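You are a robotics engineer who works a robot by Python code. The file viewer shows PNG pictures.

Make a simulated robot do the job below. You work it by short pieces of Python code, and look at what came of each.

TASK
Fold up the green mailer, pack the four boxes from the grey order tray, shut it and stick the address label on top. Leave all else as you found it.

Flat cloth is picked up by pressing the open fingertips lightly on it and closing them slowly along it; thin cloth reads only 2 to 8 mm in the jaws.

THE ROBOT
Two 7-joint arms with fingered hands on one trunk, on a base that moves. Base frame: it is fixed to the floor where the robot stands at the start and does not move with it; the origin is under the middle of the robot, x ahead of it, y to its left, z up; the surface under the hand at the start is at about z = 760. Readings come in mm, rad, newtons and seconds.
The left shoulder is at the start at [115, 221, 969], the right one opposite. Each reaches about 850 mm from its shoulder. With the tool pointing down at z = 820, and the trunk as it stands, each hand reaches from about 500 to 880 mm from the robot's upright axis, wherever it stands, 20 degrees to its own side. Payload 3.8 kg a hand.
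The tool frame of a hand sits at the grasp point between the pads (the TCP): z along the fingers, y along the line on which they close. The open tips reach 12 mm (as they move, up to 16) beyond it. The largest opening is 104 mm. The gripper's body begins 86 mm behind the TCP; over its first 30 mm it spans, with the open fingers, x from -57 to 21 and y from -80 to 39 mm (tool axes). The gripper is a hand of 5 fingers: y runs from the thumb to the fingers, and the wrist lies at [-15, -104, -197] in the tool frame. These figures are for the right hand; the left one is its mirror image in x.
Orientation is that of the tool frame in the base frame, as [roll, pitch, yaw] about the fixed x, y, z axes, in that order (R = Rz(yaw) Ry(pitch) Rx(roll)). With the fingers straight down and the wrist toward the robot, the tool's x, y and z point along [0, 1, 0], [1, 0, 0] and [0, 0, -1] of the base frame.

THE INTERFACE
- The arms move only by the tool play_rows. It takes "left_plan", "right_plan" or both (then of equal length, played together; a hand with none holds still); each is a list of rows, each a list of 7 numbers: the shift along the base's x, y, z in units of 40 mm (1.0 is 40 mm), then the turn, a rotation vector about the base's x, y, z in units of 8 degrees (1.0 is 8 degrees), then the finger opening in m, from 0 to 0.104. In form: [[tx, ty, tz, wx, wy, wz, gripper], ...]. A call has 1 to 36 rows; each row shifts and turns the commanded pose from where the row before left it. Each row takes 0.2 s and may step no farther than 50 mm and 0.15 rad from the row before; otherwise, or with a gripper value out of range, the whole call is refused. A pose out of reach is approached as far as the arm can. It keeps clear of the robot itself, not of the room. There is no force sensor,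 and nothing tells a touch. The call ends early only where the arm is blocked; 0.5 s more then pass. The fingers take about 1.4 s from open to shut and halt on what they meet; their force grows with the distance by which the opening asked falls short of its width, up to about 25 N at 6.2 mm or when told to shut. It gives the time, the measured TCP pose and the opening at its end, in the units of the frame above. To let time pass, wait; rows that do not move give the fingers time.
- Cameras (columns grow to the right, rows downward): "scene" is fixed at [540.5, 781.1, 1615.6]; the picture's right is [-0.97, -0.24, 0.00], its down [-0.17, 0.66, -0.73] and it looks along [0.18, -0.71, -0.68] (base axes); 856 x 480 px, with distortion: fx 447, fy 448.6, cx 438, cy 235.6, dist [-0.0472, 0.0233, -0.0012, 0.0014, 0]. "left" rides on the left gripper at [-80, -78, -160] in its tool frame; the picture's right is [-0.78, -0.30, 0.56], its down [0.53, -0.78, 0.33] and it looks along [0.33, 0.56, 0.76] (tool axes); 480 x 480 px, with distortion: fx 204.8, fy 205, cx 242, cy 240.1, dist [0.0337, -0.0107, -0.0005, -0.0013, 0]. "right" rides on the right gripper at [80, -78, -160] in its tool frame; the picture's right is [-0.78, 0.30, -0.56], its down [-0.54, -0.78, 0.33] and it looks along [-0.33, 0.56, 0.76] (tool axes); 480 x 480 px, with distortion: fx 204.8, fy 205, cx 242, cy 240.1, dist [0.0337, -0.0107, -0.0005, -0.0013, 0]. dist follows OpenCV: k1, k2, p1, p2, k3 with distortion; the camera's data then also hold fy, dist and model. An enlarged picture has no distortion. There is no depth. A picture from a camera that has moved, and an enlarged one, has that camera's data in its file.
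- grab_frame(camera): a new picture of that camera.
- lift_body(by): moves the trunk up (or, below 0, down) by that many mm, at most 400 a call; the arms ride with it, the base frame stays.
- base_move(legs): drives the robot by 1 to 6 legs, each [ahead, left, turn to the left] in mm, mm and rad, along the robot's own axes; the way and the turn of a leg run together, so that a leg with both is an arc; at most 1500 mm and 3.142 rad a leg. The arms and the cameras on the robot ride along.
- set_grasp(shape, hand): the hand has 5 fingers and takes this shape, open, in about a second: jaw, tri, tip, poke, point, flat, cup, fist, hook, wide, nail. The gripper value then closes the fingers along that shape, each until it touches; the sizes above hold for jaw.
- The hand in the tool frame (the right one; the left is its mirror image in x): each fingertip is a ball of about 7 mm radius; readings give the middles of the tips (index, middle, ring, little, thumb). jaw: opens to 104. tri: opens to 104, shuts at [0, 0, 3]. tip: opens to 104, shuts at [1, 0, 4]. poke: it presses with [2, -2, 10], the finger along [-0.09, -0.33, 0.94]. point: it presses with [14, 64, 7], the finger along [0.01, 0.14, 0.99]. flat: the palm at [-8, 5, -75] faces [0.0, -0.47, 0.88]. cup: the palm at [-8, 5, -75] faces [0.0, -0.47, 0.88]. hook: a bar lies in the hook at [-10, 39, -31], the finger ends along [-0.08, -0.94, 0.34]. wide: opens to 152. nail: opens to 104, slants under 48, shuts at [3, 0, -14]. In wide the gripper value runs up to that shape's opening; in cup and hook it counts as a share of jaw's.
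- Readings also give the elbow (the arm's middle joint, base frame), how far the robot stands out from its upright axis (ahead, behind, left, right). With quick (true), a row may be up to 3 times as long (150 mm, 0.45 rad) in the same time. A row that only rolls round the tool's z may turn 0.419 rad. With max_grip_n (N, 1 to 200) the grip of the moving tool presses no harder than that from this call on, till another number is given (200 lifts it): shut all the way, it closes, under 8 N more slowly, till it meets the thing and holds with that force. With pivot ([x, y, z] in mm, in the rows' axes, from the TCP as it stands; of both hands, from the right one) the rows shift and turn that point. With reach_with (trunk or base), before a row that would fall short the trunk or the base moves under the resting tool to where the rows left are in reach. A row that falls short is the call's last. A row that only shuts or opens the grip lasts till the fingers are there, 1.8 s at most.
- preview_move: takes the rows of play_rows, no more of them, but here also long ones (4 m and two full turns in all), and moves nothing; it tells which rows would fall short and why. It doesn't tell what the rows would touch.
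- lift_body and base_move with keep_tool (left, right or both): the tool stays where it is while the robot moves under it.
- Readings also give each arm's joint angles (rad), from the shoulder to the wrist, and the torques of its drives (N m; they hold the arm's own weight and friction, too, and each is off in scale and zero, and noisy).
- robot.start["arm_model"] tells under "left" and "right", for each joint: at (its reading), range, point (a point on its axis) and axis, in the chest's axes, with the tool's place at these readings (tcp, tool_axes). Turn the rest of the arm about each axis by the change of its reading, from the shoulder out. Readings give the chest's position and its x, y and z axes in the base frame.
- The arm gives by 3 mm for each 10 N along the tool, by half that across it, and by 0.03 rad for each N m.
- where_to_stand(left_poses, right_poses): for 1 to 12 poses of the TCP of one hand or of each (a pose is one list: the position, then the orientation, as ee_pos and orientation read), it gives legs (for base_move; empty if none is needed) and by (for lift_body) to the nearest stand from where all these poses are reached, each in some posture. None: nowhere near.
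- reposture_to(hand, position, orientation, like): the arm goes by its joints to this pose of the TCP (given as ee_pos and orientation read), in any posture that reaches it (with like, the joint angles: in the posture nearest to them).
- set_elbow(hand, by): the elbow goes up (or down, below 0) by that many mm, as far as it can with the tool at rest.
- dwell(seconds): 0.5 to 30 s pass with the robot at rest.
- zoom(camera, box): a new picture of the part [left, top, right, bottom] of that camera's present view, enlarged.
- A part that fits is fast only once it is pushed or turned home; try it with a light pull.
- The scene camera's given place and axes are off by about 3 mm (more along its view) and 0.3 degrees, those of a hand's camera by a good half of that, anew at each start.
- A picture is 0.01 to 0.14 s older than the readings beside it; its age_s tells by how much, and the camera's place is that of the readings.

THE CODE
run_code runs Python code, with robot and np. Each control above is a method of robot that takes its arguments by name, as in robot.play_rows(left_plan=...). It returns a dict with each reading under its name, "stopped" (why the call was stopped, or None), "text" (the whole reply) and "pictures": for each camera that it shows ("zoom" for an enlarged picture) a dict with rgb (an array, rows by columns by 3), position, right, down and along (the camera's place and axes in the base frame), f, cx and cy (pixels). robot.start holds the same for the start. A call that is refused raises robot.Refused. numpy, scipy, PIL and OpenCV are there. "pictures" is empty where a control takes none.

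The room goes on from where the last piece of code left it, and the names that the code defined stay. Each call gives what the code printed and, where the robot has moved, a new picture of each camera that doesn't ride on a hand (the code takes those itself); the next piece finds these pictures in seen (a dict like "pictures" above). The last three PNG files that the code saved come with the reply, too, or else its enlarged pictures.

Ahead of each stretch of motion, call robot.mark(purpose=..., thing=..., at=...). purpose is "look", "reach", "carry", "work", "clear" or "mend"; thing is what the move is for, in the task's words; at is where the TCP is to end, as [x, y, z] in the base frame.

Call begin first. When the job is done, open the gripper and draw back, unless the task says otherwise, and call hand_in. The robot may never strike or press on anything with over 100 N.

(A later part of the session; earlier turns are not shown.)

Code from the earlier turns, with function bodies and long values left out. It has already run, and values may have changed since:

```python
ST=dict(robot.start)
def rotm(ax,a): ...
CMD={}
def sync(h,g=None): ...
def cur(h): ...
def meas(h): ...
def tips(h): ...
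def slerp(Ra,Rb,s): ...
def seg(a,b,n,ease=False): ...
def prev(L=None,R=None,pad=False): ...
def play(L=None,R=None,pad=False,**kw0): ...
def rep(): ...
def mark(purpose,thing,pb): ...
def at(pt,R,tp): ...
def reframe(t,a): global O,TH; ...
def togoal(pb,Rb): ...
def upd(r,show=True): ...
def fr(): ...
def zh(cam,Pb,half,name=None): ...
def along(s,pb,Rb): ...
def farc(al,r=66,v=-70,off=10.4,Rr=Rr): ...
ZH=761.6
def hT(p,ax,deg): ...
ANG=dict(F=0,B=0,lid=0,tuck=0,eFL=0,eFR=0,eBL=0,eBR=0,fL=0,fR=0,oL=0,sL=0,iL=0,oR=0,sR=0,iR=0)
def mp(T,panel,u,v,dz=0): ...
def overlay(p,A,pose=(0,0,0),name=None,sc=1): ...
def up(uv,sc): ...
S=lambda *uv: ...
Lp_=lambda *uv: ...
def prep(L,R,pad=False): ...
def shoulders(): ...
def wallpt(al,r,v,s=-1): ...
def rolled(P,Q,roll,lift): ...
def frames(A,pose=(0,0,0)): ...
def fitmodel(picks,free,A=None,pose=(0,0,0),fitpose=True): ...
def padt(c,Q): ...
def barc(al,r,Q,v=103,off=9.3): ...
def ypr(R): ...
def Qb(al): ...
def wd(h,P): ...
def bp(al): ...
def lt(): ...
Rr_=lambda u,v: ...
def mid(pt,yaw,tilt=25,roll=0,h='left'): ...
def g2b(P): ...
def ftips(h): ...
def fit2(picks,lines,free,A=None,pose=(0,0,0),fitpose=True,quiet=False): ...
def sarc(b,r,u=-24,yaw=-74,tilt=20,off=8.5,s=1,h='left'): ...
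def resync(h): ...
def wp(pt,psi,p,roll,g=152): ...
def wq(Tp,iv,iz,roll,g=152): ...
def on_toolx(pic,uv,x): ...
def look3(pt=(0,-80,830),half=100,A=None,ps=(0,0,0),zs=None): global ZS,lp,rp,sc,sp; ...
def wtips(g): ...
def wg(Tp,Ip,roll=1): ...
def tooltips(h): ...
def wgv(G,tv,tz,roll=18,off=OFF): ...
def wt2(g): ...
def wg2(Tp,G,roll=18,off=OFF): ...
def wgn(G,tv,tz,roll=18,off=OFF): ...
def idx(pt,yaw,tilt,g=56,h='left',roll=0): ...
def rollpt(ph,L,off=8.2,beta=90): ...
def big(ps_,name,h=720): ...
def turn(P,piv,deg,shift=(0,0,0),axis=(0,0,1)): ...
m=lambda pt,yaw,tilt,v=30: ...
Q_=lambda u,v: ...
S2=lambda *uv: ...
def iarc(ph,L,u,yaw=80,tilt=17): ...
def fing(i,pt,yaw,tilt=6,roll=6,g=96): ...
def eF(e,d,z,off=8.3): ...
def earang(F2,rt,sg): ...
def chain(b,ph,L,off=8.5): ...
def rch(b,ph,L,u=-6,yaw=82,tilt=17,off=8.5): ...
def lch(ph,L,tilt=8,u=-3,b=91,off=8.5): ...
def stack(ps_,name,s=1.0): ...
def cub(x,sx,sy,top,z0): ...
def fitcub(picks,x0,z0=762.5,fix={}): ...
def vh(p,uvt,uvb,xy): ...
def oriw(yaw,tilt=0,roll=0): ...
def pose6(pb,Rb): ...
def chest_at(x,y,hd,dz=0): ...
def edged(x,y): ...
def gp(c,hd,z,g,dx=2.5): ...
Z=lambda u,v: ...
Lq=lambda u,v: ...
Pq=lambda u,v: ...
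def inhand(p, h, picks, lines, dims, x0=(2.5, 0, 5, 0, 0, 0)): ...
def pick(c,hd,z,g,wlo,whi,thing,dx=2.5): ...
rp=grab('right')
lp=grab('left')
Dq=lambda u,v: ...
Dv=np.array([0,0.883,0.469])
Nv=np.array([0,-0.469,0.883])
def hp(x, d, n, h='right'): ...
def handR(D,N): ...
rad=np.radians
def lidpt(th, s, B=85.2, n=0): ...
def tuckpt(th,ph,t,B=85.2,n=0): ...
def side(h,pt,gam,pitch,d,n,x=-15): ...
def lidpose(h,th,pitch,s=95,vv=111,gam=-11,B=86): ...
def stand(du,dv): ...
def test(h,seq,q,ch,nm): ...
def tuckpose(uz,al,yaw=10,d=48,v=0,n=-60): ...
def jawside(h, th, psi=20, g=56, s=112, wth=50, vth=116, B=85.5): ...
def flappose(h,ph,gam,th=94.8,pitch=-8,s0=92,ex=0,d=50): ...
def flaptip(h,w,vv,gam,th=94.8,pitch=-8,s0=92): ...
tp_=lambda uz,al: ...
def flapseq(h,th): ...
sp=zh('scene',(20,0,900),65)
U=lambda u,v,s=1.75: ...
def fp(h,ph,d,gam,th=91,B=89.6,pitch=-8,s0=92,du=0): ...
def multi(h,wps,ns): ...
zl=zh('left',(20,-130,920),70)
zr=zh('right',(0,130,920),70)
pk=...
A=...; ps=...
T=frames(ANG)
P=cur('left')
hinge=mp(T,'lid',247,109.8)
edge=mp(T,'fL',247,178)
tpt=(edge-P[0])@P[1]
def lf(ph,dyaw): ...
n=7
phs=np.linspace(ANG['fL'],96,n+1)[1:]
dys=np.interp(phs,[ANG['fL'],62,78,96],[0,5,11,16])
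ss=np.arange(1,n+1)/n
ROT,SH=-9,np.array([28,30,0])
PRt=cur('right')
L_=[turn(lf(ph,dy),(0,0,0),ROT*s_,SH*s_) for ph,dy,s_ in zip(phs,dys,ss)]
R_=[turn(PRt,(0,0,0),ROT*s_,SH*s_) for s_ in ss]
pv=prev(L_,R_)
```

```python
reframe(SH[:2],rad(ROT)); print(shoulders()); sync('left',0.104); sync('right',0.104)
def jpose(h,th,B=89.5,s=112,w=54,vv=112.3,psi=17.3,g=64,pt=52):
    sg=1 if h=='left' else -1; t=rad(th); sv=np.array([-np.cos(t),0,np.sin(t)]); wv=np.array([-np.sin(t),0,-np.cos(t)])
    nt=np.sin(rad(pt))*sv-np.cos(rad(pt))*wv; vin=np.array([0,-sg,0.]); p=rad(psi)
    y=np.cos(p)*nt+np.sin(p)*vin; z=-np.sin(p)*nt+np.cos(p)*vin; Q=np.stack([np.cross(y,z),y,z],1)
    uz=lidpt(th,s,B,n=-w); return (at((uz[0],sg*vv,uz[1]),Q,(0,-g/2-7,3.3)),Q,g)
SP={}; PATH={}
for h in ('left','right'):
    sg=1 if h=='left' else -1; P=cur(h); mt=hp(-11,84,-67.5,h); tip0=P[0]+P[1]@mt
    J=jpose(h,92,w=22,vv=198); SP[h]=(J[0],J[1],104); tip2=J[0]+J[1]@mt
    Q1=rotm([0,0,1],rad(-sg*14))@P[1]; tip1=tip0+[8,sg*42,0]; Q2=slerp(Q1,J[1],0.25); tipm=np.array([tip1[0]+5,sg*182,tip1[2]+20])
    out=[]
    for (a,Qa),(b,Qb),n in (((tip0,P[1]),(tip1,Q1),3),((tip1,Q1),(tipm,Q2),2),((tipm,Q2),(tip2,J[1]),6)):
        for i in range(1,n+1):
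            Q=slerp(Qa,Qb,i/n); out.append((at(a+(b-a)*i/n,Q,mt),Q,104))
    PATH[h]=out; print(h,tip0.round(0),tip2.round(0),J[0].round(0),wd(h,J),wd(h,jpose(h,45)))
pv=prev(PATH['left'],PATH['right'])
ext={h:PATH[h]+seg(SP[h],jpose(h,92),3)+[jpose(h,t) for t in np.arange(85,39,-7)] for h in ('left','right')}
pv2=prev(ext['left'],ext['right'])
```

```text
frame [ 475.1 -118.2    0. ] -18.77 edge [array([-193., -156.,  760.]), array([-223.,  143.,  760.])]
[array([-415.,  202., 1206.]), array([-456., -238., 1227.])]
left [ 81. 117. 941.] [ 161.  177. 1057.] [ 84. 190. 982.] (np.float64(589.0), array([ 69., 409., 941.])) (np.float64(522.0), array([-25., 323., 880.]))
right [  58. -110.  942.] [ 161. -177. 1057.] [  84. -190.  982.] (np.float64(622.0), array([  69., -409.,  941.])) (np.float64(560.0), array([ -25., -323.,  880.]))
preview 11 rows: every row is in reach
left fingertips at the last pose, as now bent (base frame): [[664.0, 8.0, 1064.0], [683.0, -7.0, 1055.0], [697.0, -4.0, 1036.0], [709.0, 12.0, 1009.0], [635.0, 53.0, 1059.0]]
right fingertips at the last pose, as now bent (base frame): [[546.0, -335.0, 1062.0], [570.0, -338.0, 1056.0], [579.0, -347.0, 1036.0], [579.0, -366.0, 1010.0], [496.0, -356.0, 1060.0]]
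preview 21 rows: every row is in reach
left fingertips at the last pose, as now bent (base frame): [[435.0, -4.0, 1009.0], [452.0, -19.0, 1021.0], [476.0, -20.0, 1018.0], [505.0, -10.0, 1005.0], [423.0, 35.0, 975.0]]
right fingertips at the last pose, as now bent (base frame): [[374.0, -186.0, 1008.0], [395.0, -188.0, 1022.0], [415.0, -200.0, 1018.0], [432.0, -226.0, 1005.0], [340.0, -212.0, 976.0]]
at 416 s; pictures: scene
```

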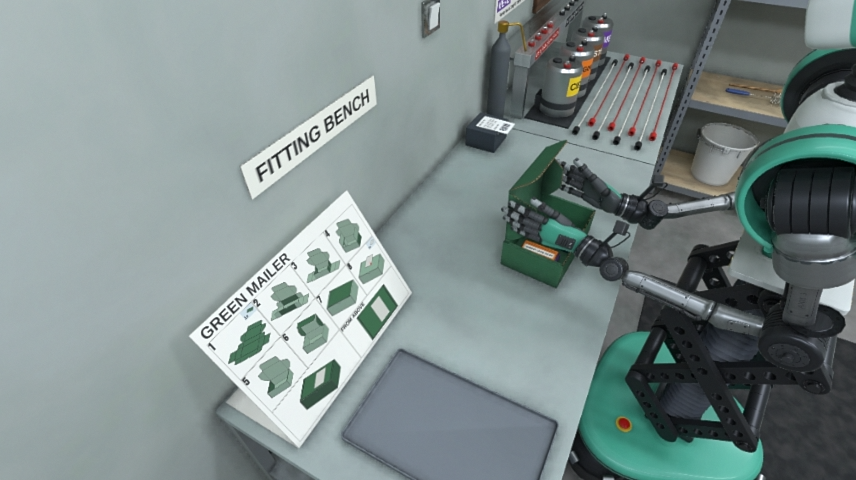

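```python
for h in ('left','right'):
    sg=1 if h=='left' else -1; P=cur(h); mt=hp(-11,84,-67.5,h); tip0=P[0]+P[1]@mt
    J=jpose(h,92,w=33,vv=194); SP[h]=(J[0],J[1],104); tip2=J[0]+J[1]@mt
    Q1=rotm([0,0,1],rad(-sg*14))@P[1]; tip1=tip0+[8,sg*38,0]; Q2=slerp(Q1,J[1],0.25); tipm=np.array([tip1[0]+5,sg*180,tip1[2]+20])
    out=[]
    for (a,Qa),(b,Qb),n in (((tip0,P[1]),(tip1,Q1),3),((tip1,Q1),(tipm,Q2),2),((tipm,Q2),(tip2,J[1]),6)):
        for i in range(1,n+1):
            Q=slerp(Qa,Qb,i/n); out.append((at(a+(b-a)*i/n,Q,mt),Q,104))
    PATH[h]=out
mark('reach','lid flaps and lid',SP['left'][0])
pv=prev(PATH['left'],PATH['right'])
if 'fall short' not in pv['text']:
    r=play(PATH['left'],PATH['right'])
    if not r['stopped']:
        for h in ('left','right'):
            r=robot.set_grasp(shape='jaw',hand=h); upd(r,show=False); CMD[h][2]=0.104
        rep()
    ANG.update(fL=47,fR=54)
    look3((30,0,900),140)
```

```text
preview 11 rows: every row is in reach
left fingertips at the last pose, as now bent (base frame): [[652.0, 8.0, 1064.0], [671.0, -7.0, 1055.0], [685.0, -5.0, 1037.0], [697.0, 12.0, 1009.0], [623.0, 53.0, 1060.0]]
right fingertips at the last pose, as now bent (base frame): [[537.0, -328.0, 1063.0], [561.0, -330.0, 1057.0], [570.0, -339.0, 1037.0], [570.0, -359.0, 1010.0], [487.0, -348.0, 1060.0]]
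t 418.5
  left [ 70.  182.1 983.5] err [-2.7 -3.5  1. ] [ 0.2  0.  -0.6] w 0.0 q [ 0.58  0.57 -0.05  0.87  2.33 -1.62 -0.98] elbow [-268.  290. 1018.]
  right [  69.9 -186.4  980.4] err [-2.8 -0.8 -2.1] [0.3 0.4 0. ] w 0.1 q [ 1.09  0.55 -1.45  0.75  0.22  1.4   1.74] elbow [-251. -438. 1086.]
t 420.3
  left [ 73.  182.9 982.2] err [ 0.3 -2.7 -0.3] [-0.1  0.3 -1. ] w 102.9 q [ 0.6   0.56 -0.06  0.85  2.32 -1.64 -0.98] elbow [-264.  289. 1022.]
  right [  71.4 -187.8  981.5] err [-1.3 -2.2 -1. ] [0.1 0.5 0.2] w 100.0 q [ 1.09  0.55 -1.45  0.75  0.22  1.4   1.74] elbow [-251. -438. 1086.]
at 420 s; pictures: scene, ov.png, ov2.png
```

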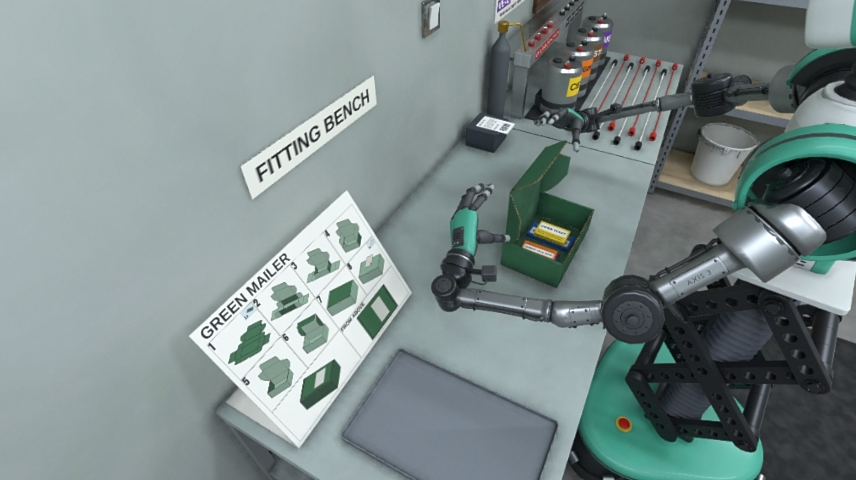

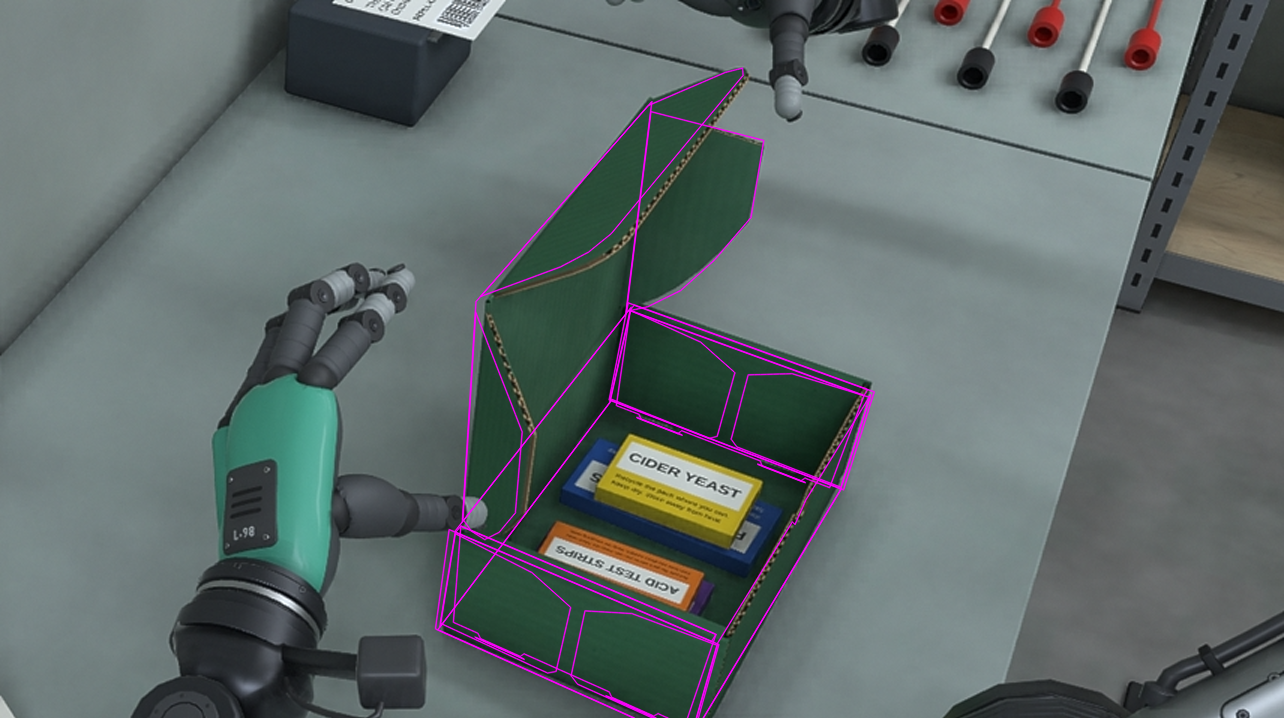

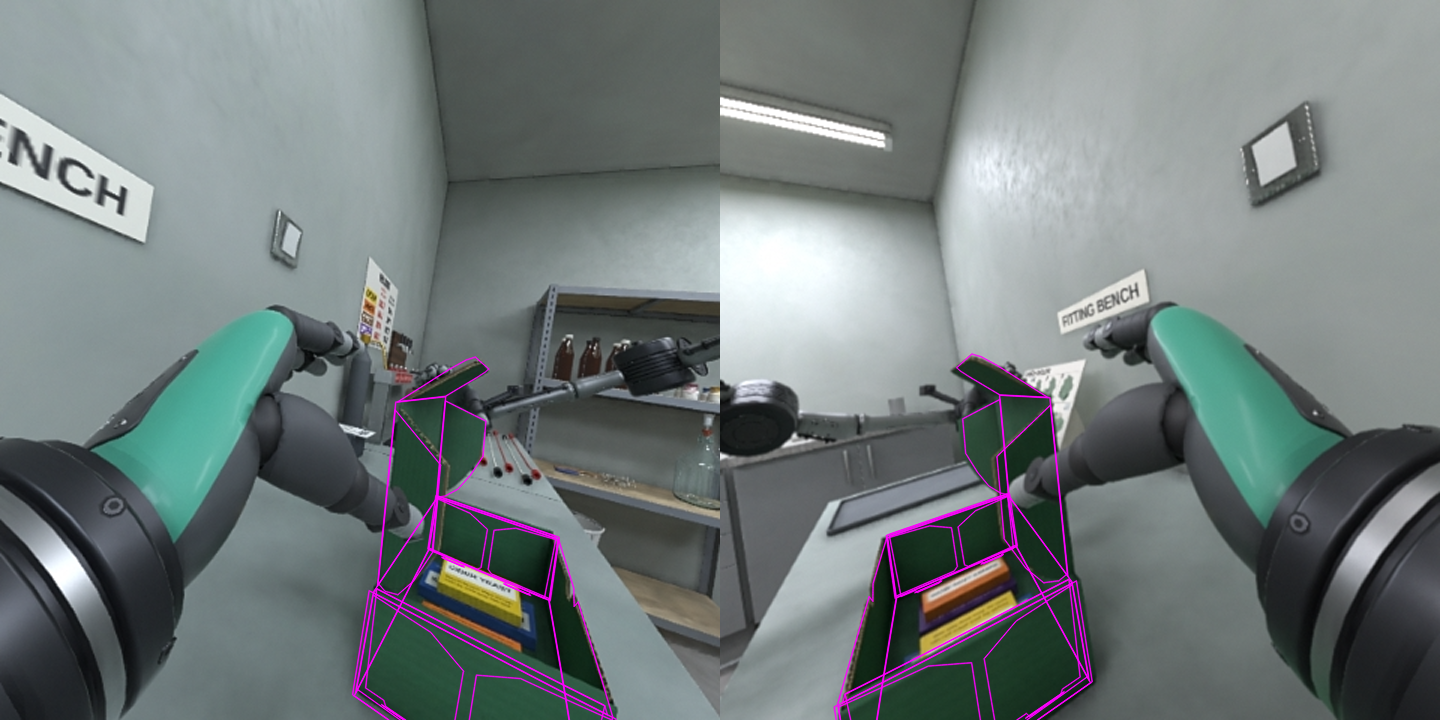

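```python
zl=zh('left',(20,100,900),125); zr=zh('right',(20,-100,900),125); big([zl,zr],'z1.png',840); big([sp],'a.png',718)
```

```text
at 420 s; pictures: z1.png, a.png
```

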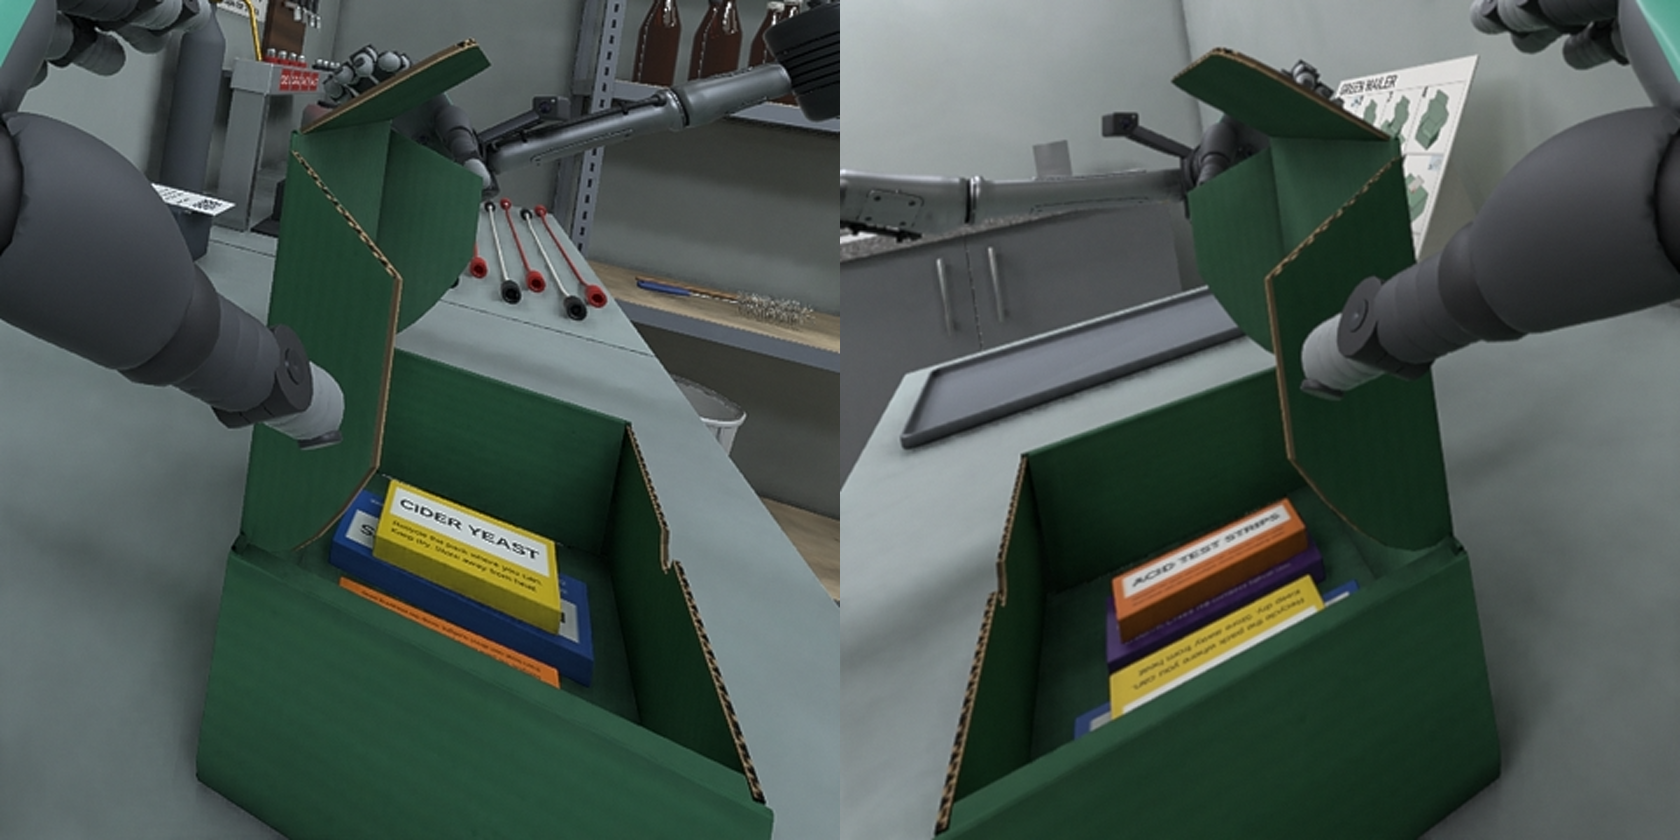

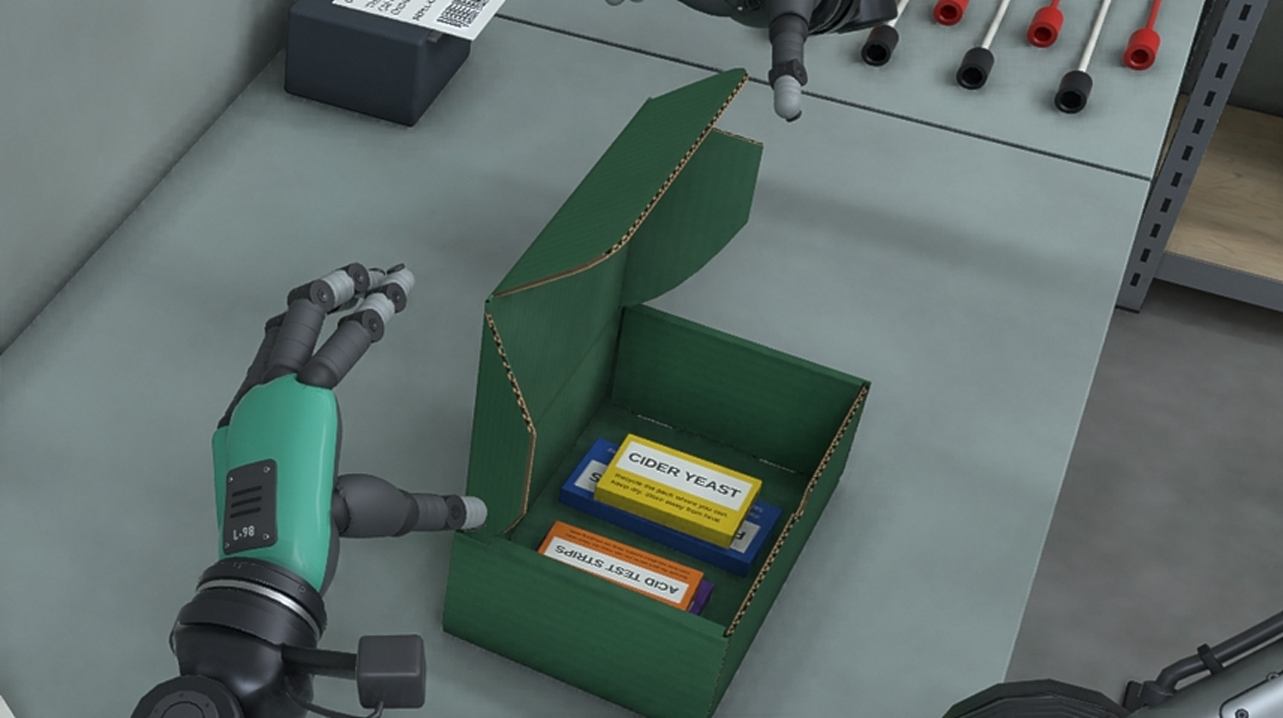

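```python
pk=[(zl,U(400,278),'fL',273,178),(zl,U(377,468),'fL',220,178),(zl,U(293,132),'lid',304,110),(zl,U(196,778),'oL',78,120.5),(zl,U(231,556),'oL',78,199.4),(zl,U(773,813),'oL',-78,199.4),(zl,U(630,421),'oR',-78,-199.4),(zl,U(483,178),'fR',273,-178),
    (zr,U(1269-840,279),'fR',273,-178),(zr,U(1291-840,458),'fR',220,-178),(zr,U(1400-840,138),'lid',304,-110),(zr,U(1501-840,771),'oR',78,-120.5),(zr,U(1469-840,554),'oR',78,-199.4),(zr,U(1024-840,453),'oL',-78,199.4),(zr,U(1191-840,190),'fL',273,178),
    (sp,S(763,145),'fR',273,-178),(sp,S(748,221),'fR',220,-178),(sp,S(534,434),'fL',273,178),(sp,S(486,301),'lid',304,110),(sp,S(649,98),'lid',304,-110),(sp,S(870,382),'oR',-78,-199.4),(sp,S(442,630),'oL',78,120.5),(sp,S(725,639),'oL',-78,199.4)]
ln=[(sp,S(660,191),'tuck',(376.5,85),(376.5,-85)),(sp,S(720,112),'tuck',(376.5,85),(376.5,-85)),(zl,U(481,54),'tuck',(376.5,85),(376.5,-85)),(zr,U(1190-840,66),'tuck',(376.5,85),(376.5,-85))]
A,ps=fit2(pk,ln,['B','lid','tuck','fL','fR'])
```

```text
pose [ 0.7 -4.7  1.7] {'B': 90.2, 'lid': -2.5, 'tuck': 53.8, 'fL': 46.6, 'fR': 61.3} res [0.7 0.8 1.2 0.9 0.8 0.8 3.  0.8 1.1 0.4 0.8 1.5 1.1 0.7 1.1 0.4 0.1 0.7
 0.4 0.3 0.5 1.3 1.8] [ 0.1 -0.1 -1.4  0.5]
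at 420 s; pictures: none, as the robot has not moved
```

```python
reframe(ps[:2],rad(ps[2])); ANG.update(A); sync('left',0.104); sync('right',0.104)
def jarc(h,ph,g=64,th=92.3,wc=54,ex=0):
    return jpose(h,th,B=90,w=wc*np.sin(rad(ph))-8.2*np.cos(rad(ph)),vv=109.8+wc*np.cos(rad(ph))+8.2*np.sin(rad(ph))+ex,g=g,pt=53.5)
L_=multi('left',[jarc('left',42,66,ex=4),jarc('left',60,66),jarc('left',80,66),jarc('left',98,66,ex=-0.7)],[3,2,2,2])
R_=multi('right',[jarc('right',54,66,ex=6),jarc('right',70,66),jarc('right',85,66),jarc('right',98,66,ex=-0.7)],[3,2,2,2])
mark('work','lid flaps',L_[-1][0])
pv=prev(L_,R_)
if 'fall short' not in pv['text']:
    r=play(L_,R_)
    for h in ('left','right'): print(tips(h).round(1))
    look3((30,0,900),140,dict(ANG,fL=97,fR=98))
```

```text
frame [ 474.3 -122.9    0. ] -17.1 edge [array([-198., -146.,  760.]), array([-219.,  154.,  760.])]
preview 9 rows: every row is in reach
left fingertips at the last pose, as now bent (base frame): [[574.0, -69.0, 1029.0], [588.0, -75.0, 1020.0], [601.0, -75.0, 1011.0], [621.0, -61.0, 1004.0], [522.0, -17.0, 939.0]]
right fingertips at the last pose, as now bent (base frame): [[529.0, -223.0, 1033.0], [543.0, -224.0, 1025.0], [558.0, -234.0, 1017.0], [566.0, -258.0, 1008.0], [452.0, -232.0, 951.0]]
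t 422.6
  left [ 50.2 101.2 983.4] err [-0.8  0.2 -1.3] [ 0.2 -0.2  0.3] w 71.3 q [ 0.35  0.5  -0.05  1.28  2.32 -1.34 -0.96] elbow [-307.  290.  982.]
  right [  51.8 -100.6  984.4] err [ 0.9  0.4 -0.3] [-0.3 -0.1  0.2] w 67.9 q [ 1.06  0.55 -1.44  1.    0.2   1.18  1.66] elbow [-266. -423. 1080.]
[[  68.    85.5 1016. ]
 [  82.    85.6 1006.1]
 [  95.3   89.1  997.5]
 [ 111.3   99.9  991.8]
 [  20.   114.6  945.5]]
[[  69.8  -85.5 1017.1]
 [  84.6  -85.1 1005.6]
 [  97.1  -88.1  997.6]
 [ 112.5  -99.7  991.4]
 [  25.1 -111.3  951.4]]
at 423 s; pictures: scene, ov.png, ov2.png
```

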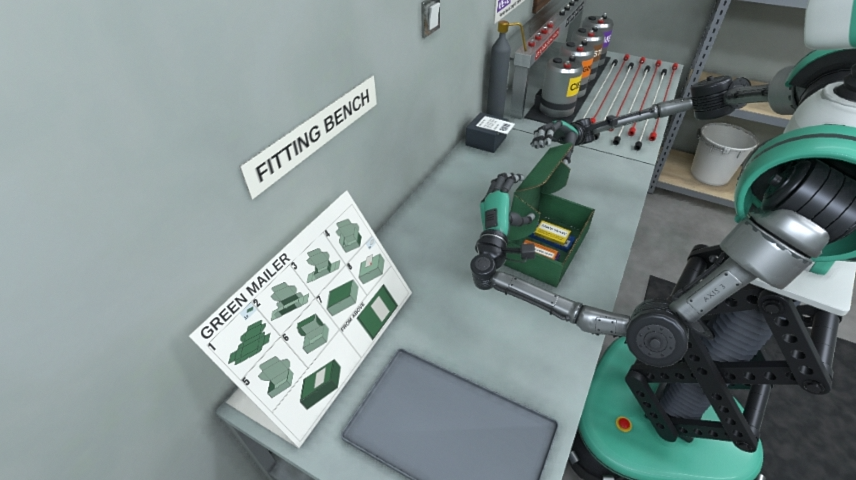

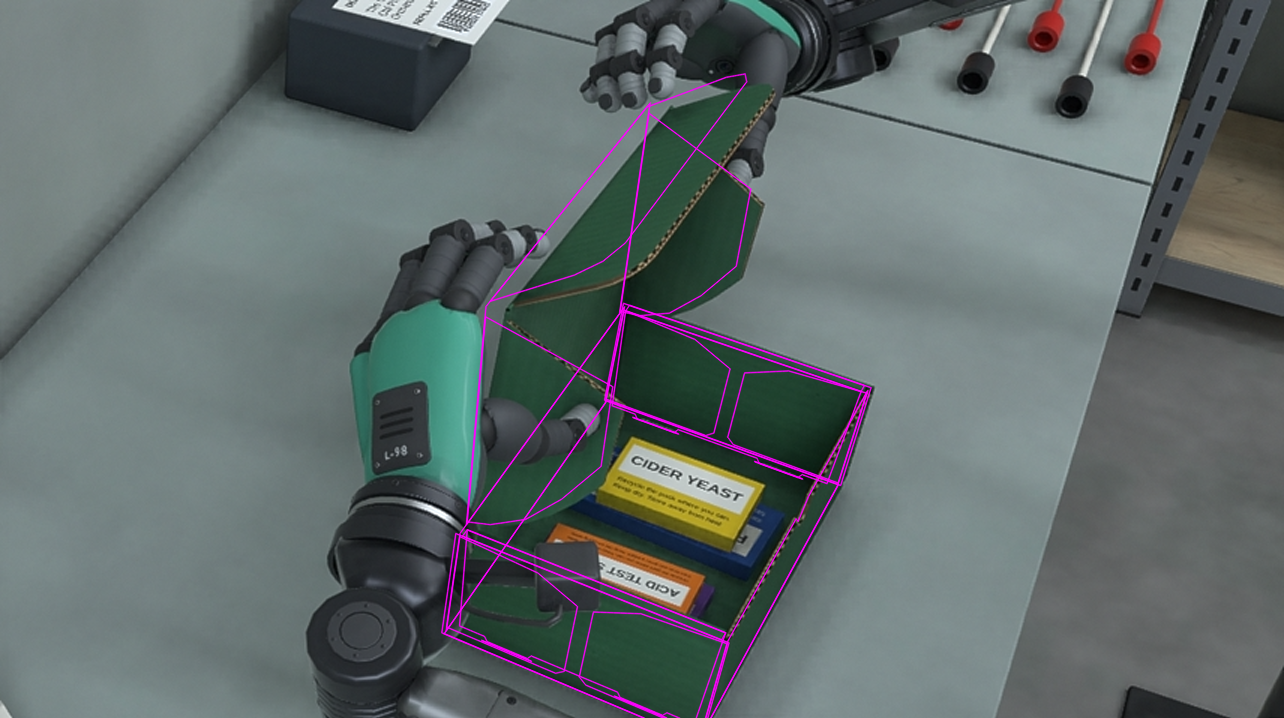

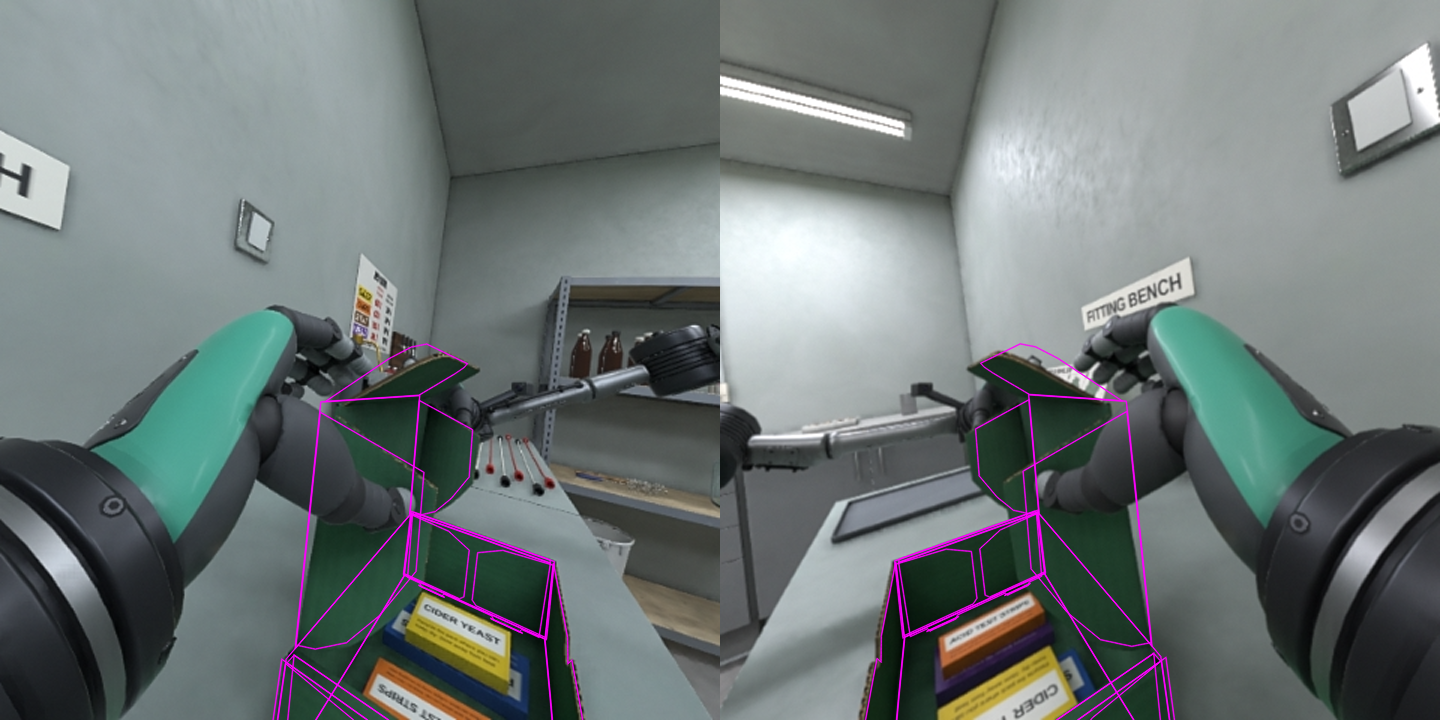

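```python
zl=zh('left',(20,100,900),125); zr=zh('right',(20,-100,900),125); big([zl,zr],'z1.png',840); sp=zh('scene',(30,0,900),60); big([sp],'a.png',718)
```

```text
at 423 s; pictures: z1.png, a.png
```

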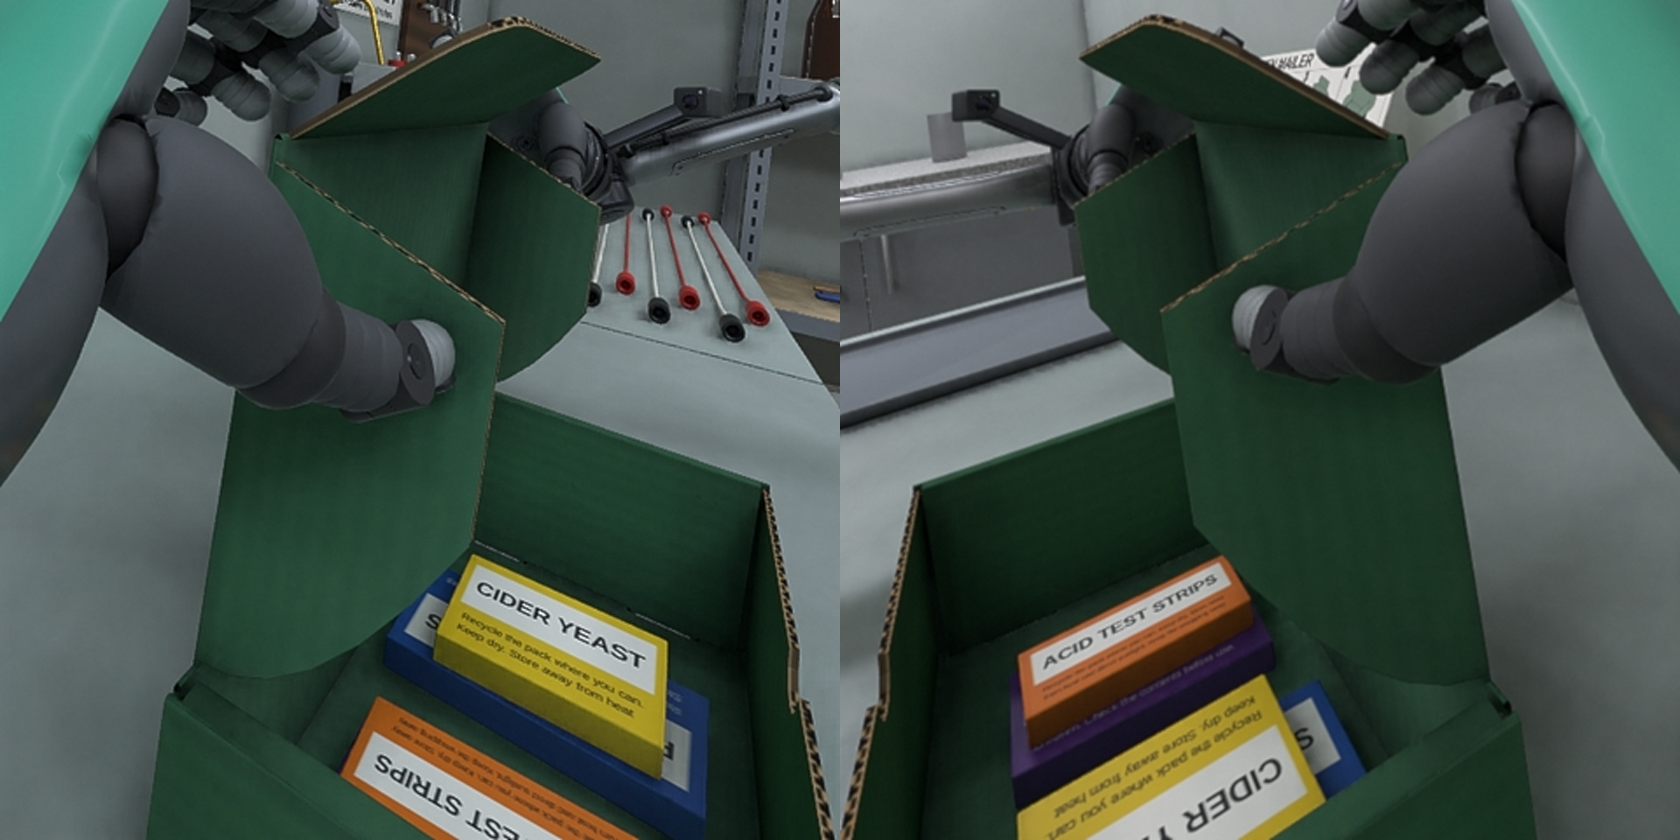

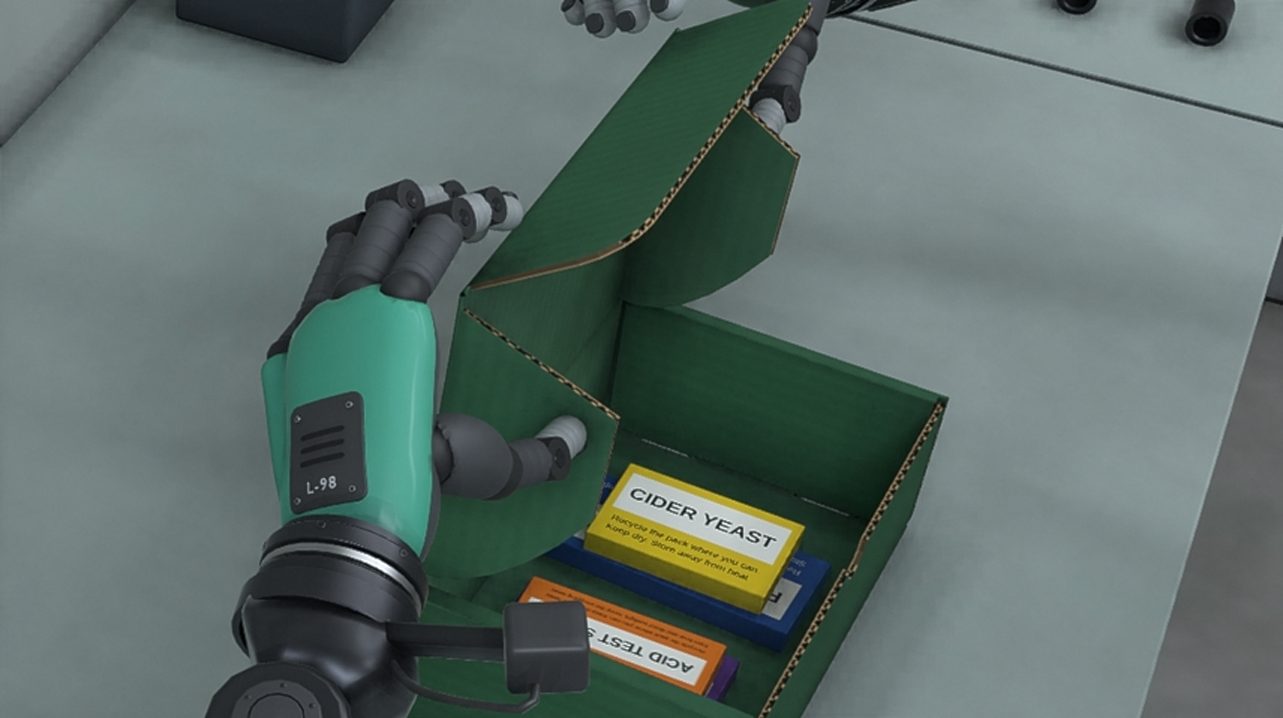

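```python
pk=[(zl,U(503,322),'fL',273,178),(zl,U(474,540),'fL',220,178),(zl,U(276,137),'lid',304,110),(zl,U(165,699),'oL',78,199.4),(zl,U(768,484),'oR',-78,-199.4),(zl,U(600,206),'fR',273,-178),(zl,U(586,313),'fR',220,-178),
    (zr,U(1162-840,310),'fR',273,-178),(zr,U(1194-840,523),'fR',220,-178),(zr,U(1403-840,141),'lid',304,-110),(zr,U(1519-840,716),'oR',78,-199.4),(zr,U(916-840,485),'oL',-78,199.4),(zr,U(1075-840,205),'fL',273,178),
    (sp,S(799,156),'fR',273,-178),(sp,S(772,254),'fR',220,-178),(sp,S(619,418),'fL',273,178),(sp,S(462,293),'lid',304,110),(sp,S(676,29),'lid',304,-110),(sp,S(948,398),'oR',-78,-199.4)]
ln=[(sp,S(700,160),'tuck',(376.5,85),(376.5,-85)),(sp,S(780,52),'tuck',(376.5,85),(376.5,-85)),(zl,U(580,45),'tuck',(376.5,85),(376.5,-85)),(zr,U(1105-840,40),'tuck',(376.5,85),(376.5,-85))]
A,ps=fit2(pk,ln,['B','lid','tuck','fL','fR'],A=dict(ANG,fL=95,fR=98))
T=frames(A,ps)
for h in ('left','right'):
    for nm,k_ in (('tuck','tuck'),('lid','lid')):
        print(h,nm,[(np.linalg.inv(T[k_])@np.append(t,1))[:3].round(1)-[304 if k_=='tuck' else 155,0,ZH] for t in tips(h)[[0,1,2,4]]])
```

```text
pose [-1.2 -1.4 -0.3] {'B': 90.4, 'lid': 0.7, 'tuck': 53.5, 'fL': 92.5, 'fR': 102.7} res [0.7 0.7 0.2 0.9 1.  0.4 0.3 1.3 1.2 1.2 1.6 0.2 1.5 0.1 0.4 0.4 1.9 1.6
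 0.5] [ 0.1  0.3 -0.6 -0. ]
left tuck [array([ 19.2,  87.3, -19.4]), array([  2.1,  87.5, -19.4]), array([-13.8,  91.1, -20.1]), array([ 17.6, 116.1,  66. ])]
left lid [array([176. ,  87.3,   3.9]), array([165.8,  87.5,  -9.9]), array([157. ,  91.1, -23. ]), array([106.4, 116.1,  53.4])]
right tuck [array([ 17.6, -83.7, -21.9]), array([ -1.2, -83.2, -21.1]), array([-16. , -86.1, -21.8]), array([  15.8, -109.7,   57.4])]
right lid [array([177.1, -83.7,   1.1]), array([165.3, -83.2, -13.5]), array([157.1, -86.1, -25.8]), array([ 112.2, -109.7,   46.9])]
at 423 s; pictures: none, as the robot has not moved
```

```python
reframe(ps[:2],rad(ps[2])); ANG.update(A); TH0=180-ANG['B']-ANG['lid']
HG=np.array([*np.insert(lidpt(90,0,ANG['B']),1,0)]); print(HG,TH0)
J0={}
for h in ('left','right'):
    P=cur(h); sg=1 if h=='left' else -1
    J0[h]=(P[0]+P[1]@np.array([0,-6,0])+[0,-sg*(1.8+(1.5 if h=='left' else 0)),0]+[0,sg*1.8,0]*np.array([0,1,0])*0,P[1],54)
    J0[h]=(J0[h][0]+[0,sg*0.0,0],J0[h][1],54)
    th_=P[0]+P[1]@np.array([0,-40,3.3]); th2=J0[h][0]+P[1]@np.array([0,-34,3.3]); print(h,(th2-th_).round(1))
    J0[h]=(J0[h][0]+[0,(th_-th2)[1]-sg*(1.5 if h=='left' else 0.0),0],P[1],54)
def swing(h,th,bias=0):
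    P=turn(J0[h],HG,-(TH0-th),axis=(0,1,0)); return (P[0]+bias*np.array([np.cos(rad(th)),0,-np.sin(rad(th))]),P[1],P[2])
print(swing('left',45)[0].round(0))
L_=[swing('left',TH0)]+[swing('left',t,2) for t in (84,78,72,66,60)]; R_=[swing('right',TH0)]+[swing('right',t,2) for t in (84,78,72,66,60)]
mark('work','lid',L_[-1][0])
pv=prev(L_,R_)
if 'fall short' not in pv['text']:
    r=play(L_,R_)
    for h in ('left','right'): print(tips(h).round(1))
    look3((30,0,880),130,dict(ANG,lid=30,fL=94,fR=102))
```

```text
frame [ 472.7 -123.9    0. ] -17.41 edge [array([-196., -145.,  760.]), array([-219.,  154.,  760.])]
[ 75.91856906   0.         840.09784671] 88.92474266533874
left [ 0.  -3.3  0. ]
right [0.  1.8 0. ]
[-41. 103. 922.]
preview 6 rows: every row is in reach
left fingertips at the last pose, as now bent (base frame): [[484.0, -37.0, 984.0], [500.0, -41.0, 981.0], [517.0, -42.0, 981.0], [536.0, -37.0, 983.0], [485.0, -8.0, 900.0]]
right fingertips at the last pose, as now bent (base frame): [[435.0, -200.0, 986.0], [451.0, -204.0, 983.0], [465.0, -213.0, 983.0], [477.0, -228.0, 985.0], [421.0, -222.0, 908.0]]
t 424.5
  left [-17.4 102.1 950.3] err [-2.1 -0.8  2.7] [-0.3 -0.6  0.8] w 37.5 q [ 0.17  0.43  0.06  1.37  2.33 -1.54 -1.49] elbow [-356.  281.  959.]
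  right [-15.5 -99.9 947.8] err [-1.2  1.2 -0.3] [-0.3 -0.  -0.3] w 53.9 q [ 0.93  0.62 -1.39  1.14  0.12  1.31  1.11] elbow [-294. -443. 1058.]
[[-18.9  91.4 973.7]
 [ -3.2  89.1 976.1]
 [ 12.6  96.8 965.4]
 [ 29.5 108.  968.2]
 [-22.6 106.9 927.8]]
[[ -16.3  -86.4  977.4]
 [   1.1  -86.   975.8]
 [  17.   -89.5  976.3]
 [  33.6 -100.   978.6]
 [ -21.5 -107.7  913.7]]
at 425 s; pictures: scene, ov.png, ov2.png
```

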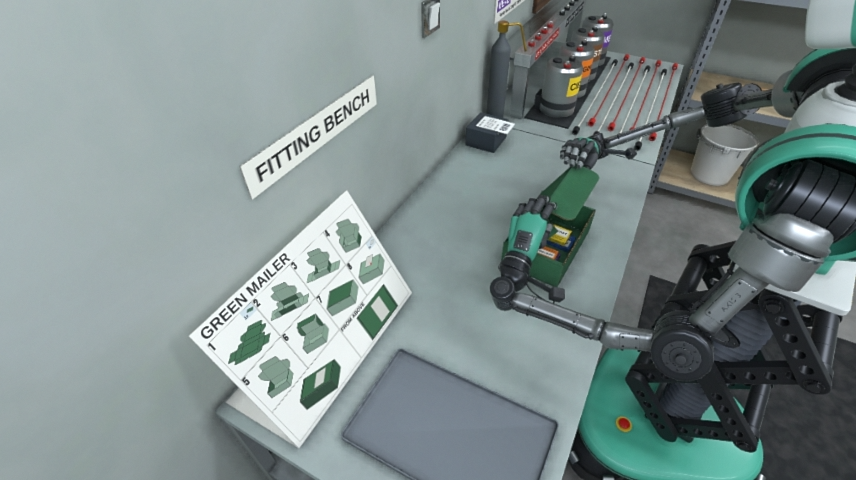

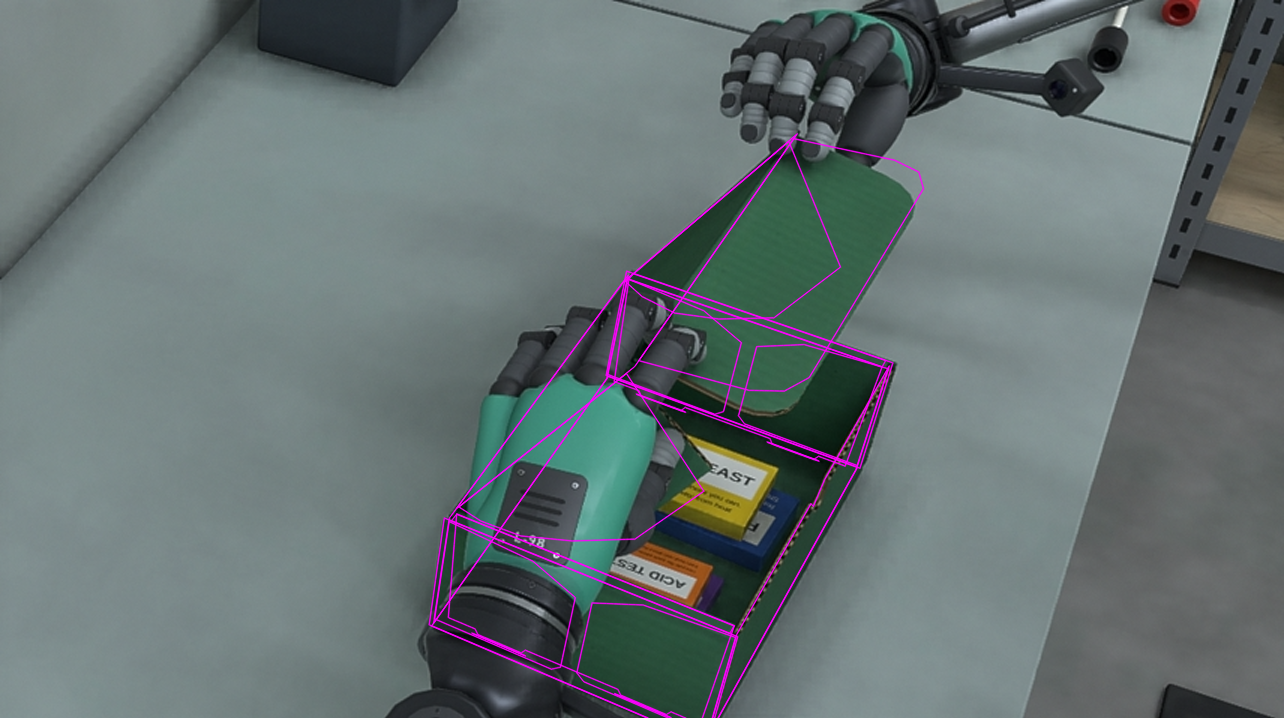

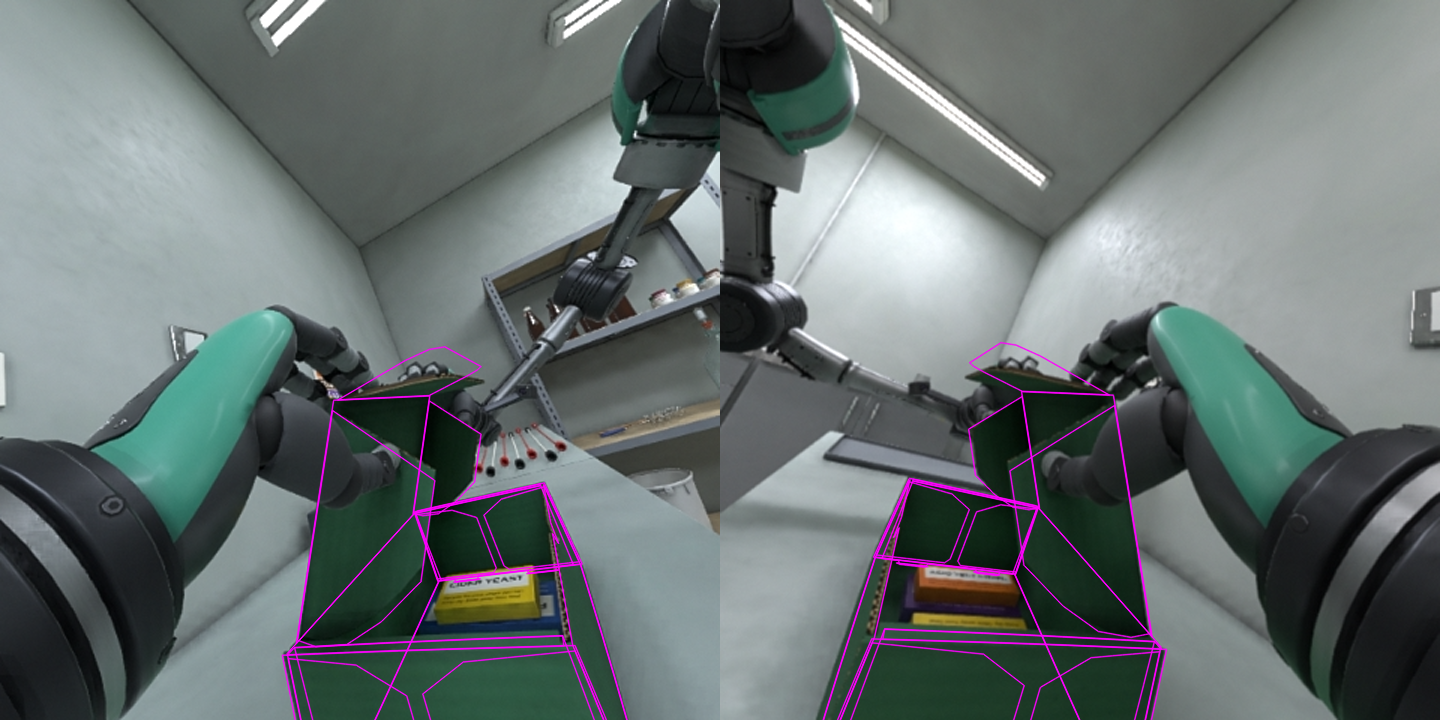

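```python
def swing2(h,th,dpsi,g):
    P=swing(h,th,2); sg=1 if h=='left' else -1; ft=P[0]+P[1]@np.array([0,27+7,4.0])
    Q=P[1]@rotm([1,0,0],rad(dpsi))
    if (Q@np.array([0,-1,0]))[1]*sg<(P[1]@np.array([0,-1,0]))[1]*sg: Q=P[1]@rotm([1,0,0],-rad(dpsi))
    return (at(ft,Q,(0,g/2+7,4.0)),Q,g)
L_=[swing2('left',t,d,g) for t,d,g in ((54,0,62),(49,3,62),(44,10,62),(41,16,62),(38,20,62))]
R_=[swing2('right',t,d,54) for t,d in ((54,0),(49,6),(44,13),(41,18),(38,22))]
for h,P in (('left',L_[-1]),('right',R_[-1])): print(h,(P[0]+P[1]@np.array([0,-P[2]/2-7,3])).round(0),(P[0]+P[1]@np.array([0,P[2]/2+7,4])).round(0),wd(h,P))
mark('work','lid',L_[-1][0])
pv=prev(L_,R_)
if 'fall short' not in pv['text']:
    r=play(L_,R_)
    for h in ('left','right'): print(tips(h).round(1))
    look3((0,0,860),130,dict(ANG,lid=52,tuck=66,fL=88,fR=88))
```

```text
left [-43. 136. 877.] [-55.  89. 936.] (np.float64(466.0), array([-43., 335., 947.]))
right [ -44. -131.  886.] [-55. -87. 937.] (np.float64(508.0), array([ -44., -330.,  961.]))
preview 6 rows: every row is in reach
left fingertips at the last pose, as now bent (base frame): [[444.0, -15.0, 925.0], [458.0, -22.0, 932.0], [477.0, -18.0, 930.0], [493.0, -14.0, 942.0], [467.0, 12.0, 886.0]]
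right fingertips at the last pose, as now bent (base frame): [[389.0, -192.0, 933.0], [405.0, -194.0, 940.0], [419.0, -199.0, 947.0], [429.0, -211.0, 959.0], [391.0, -230.0, 893.0]]
t 427.2
  left [-51.3 113.6 908.3] err [-1.6 -1.6 -0.6] [-0.5 -0.5  0.6] w 62.1 q [ 0.01  0.54  0.1   1.62  2.09 -1.51 -1.78] elbow [-395.  314.  965.]
  right [ -50.3 -110.5  915.2] err [-0.5  1.3  1.4] [-0.1 -0.1 -0.1] w 53.6 q [ 0.99  0.86 -1.45  1.5  -0.17  1.01  0.88] elbow [-322. -493. 1096.]
[[-63.2  87.8 934.6]
 [-46.2  88.3 938.3]
 [-31.8  89.9 944.1]
 [-17.6  99.4 956.3]
 [-44.6 134.8 875.4]]
[[ -61.3  -85.9  936.9]
 [ -43.9  -86.2  940.2]
 [ -29.5  -89.1  947.2]
 [ -15.8  -96.   959.5]
 [ -44.1 -130.6  886.7]]
at 427 s; pictures: scene, ov.png, ov2.png
```

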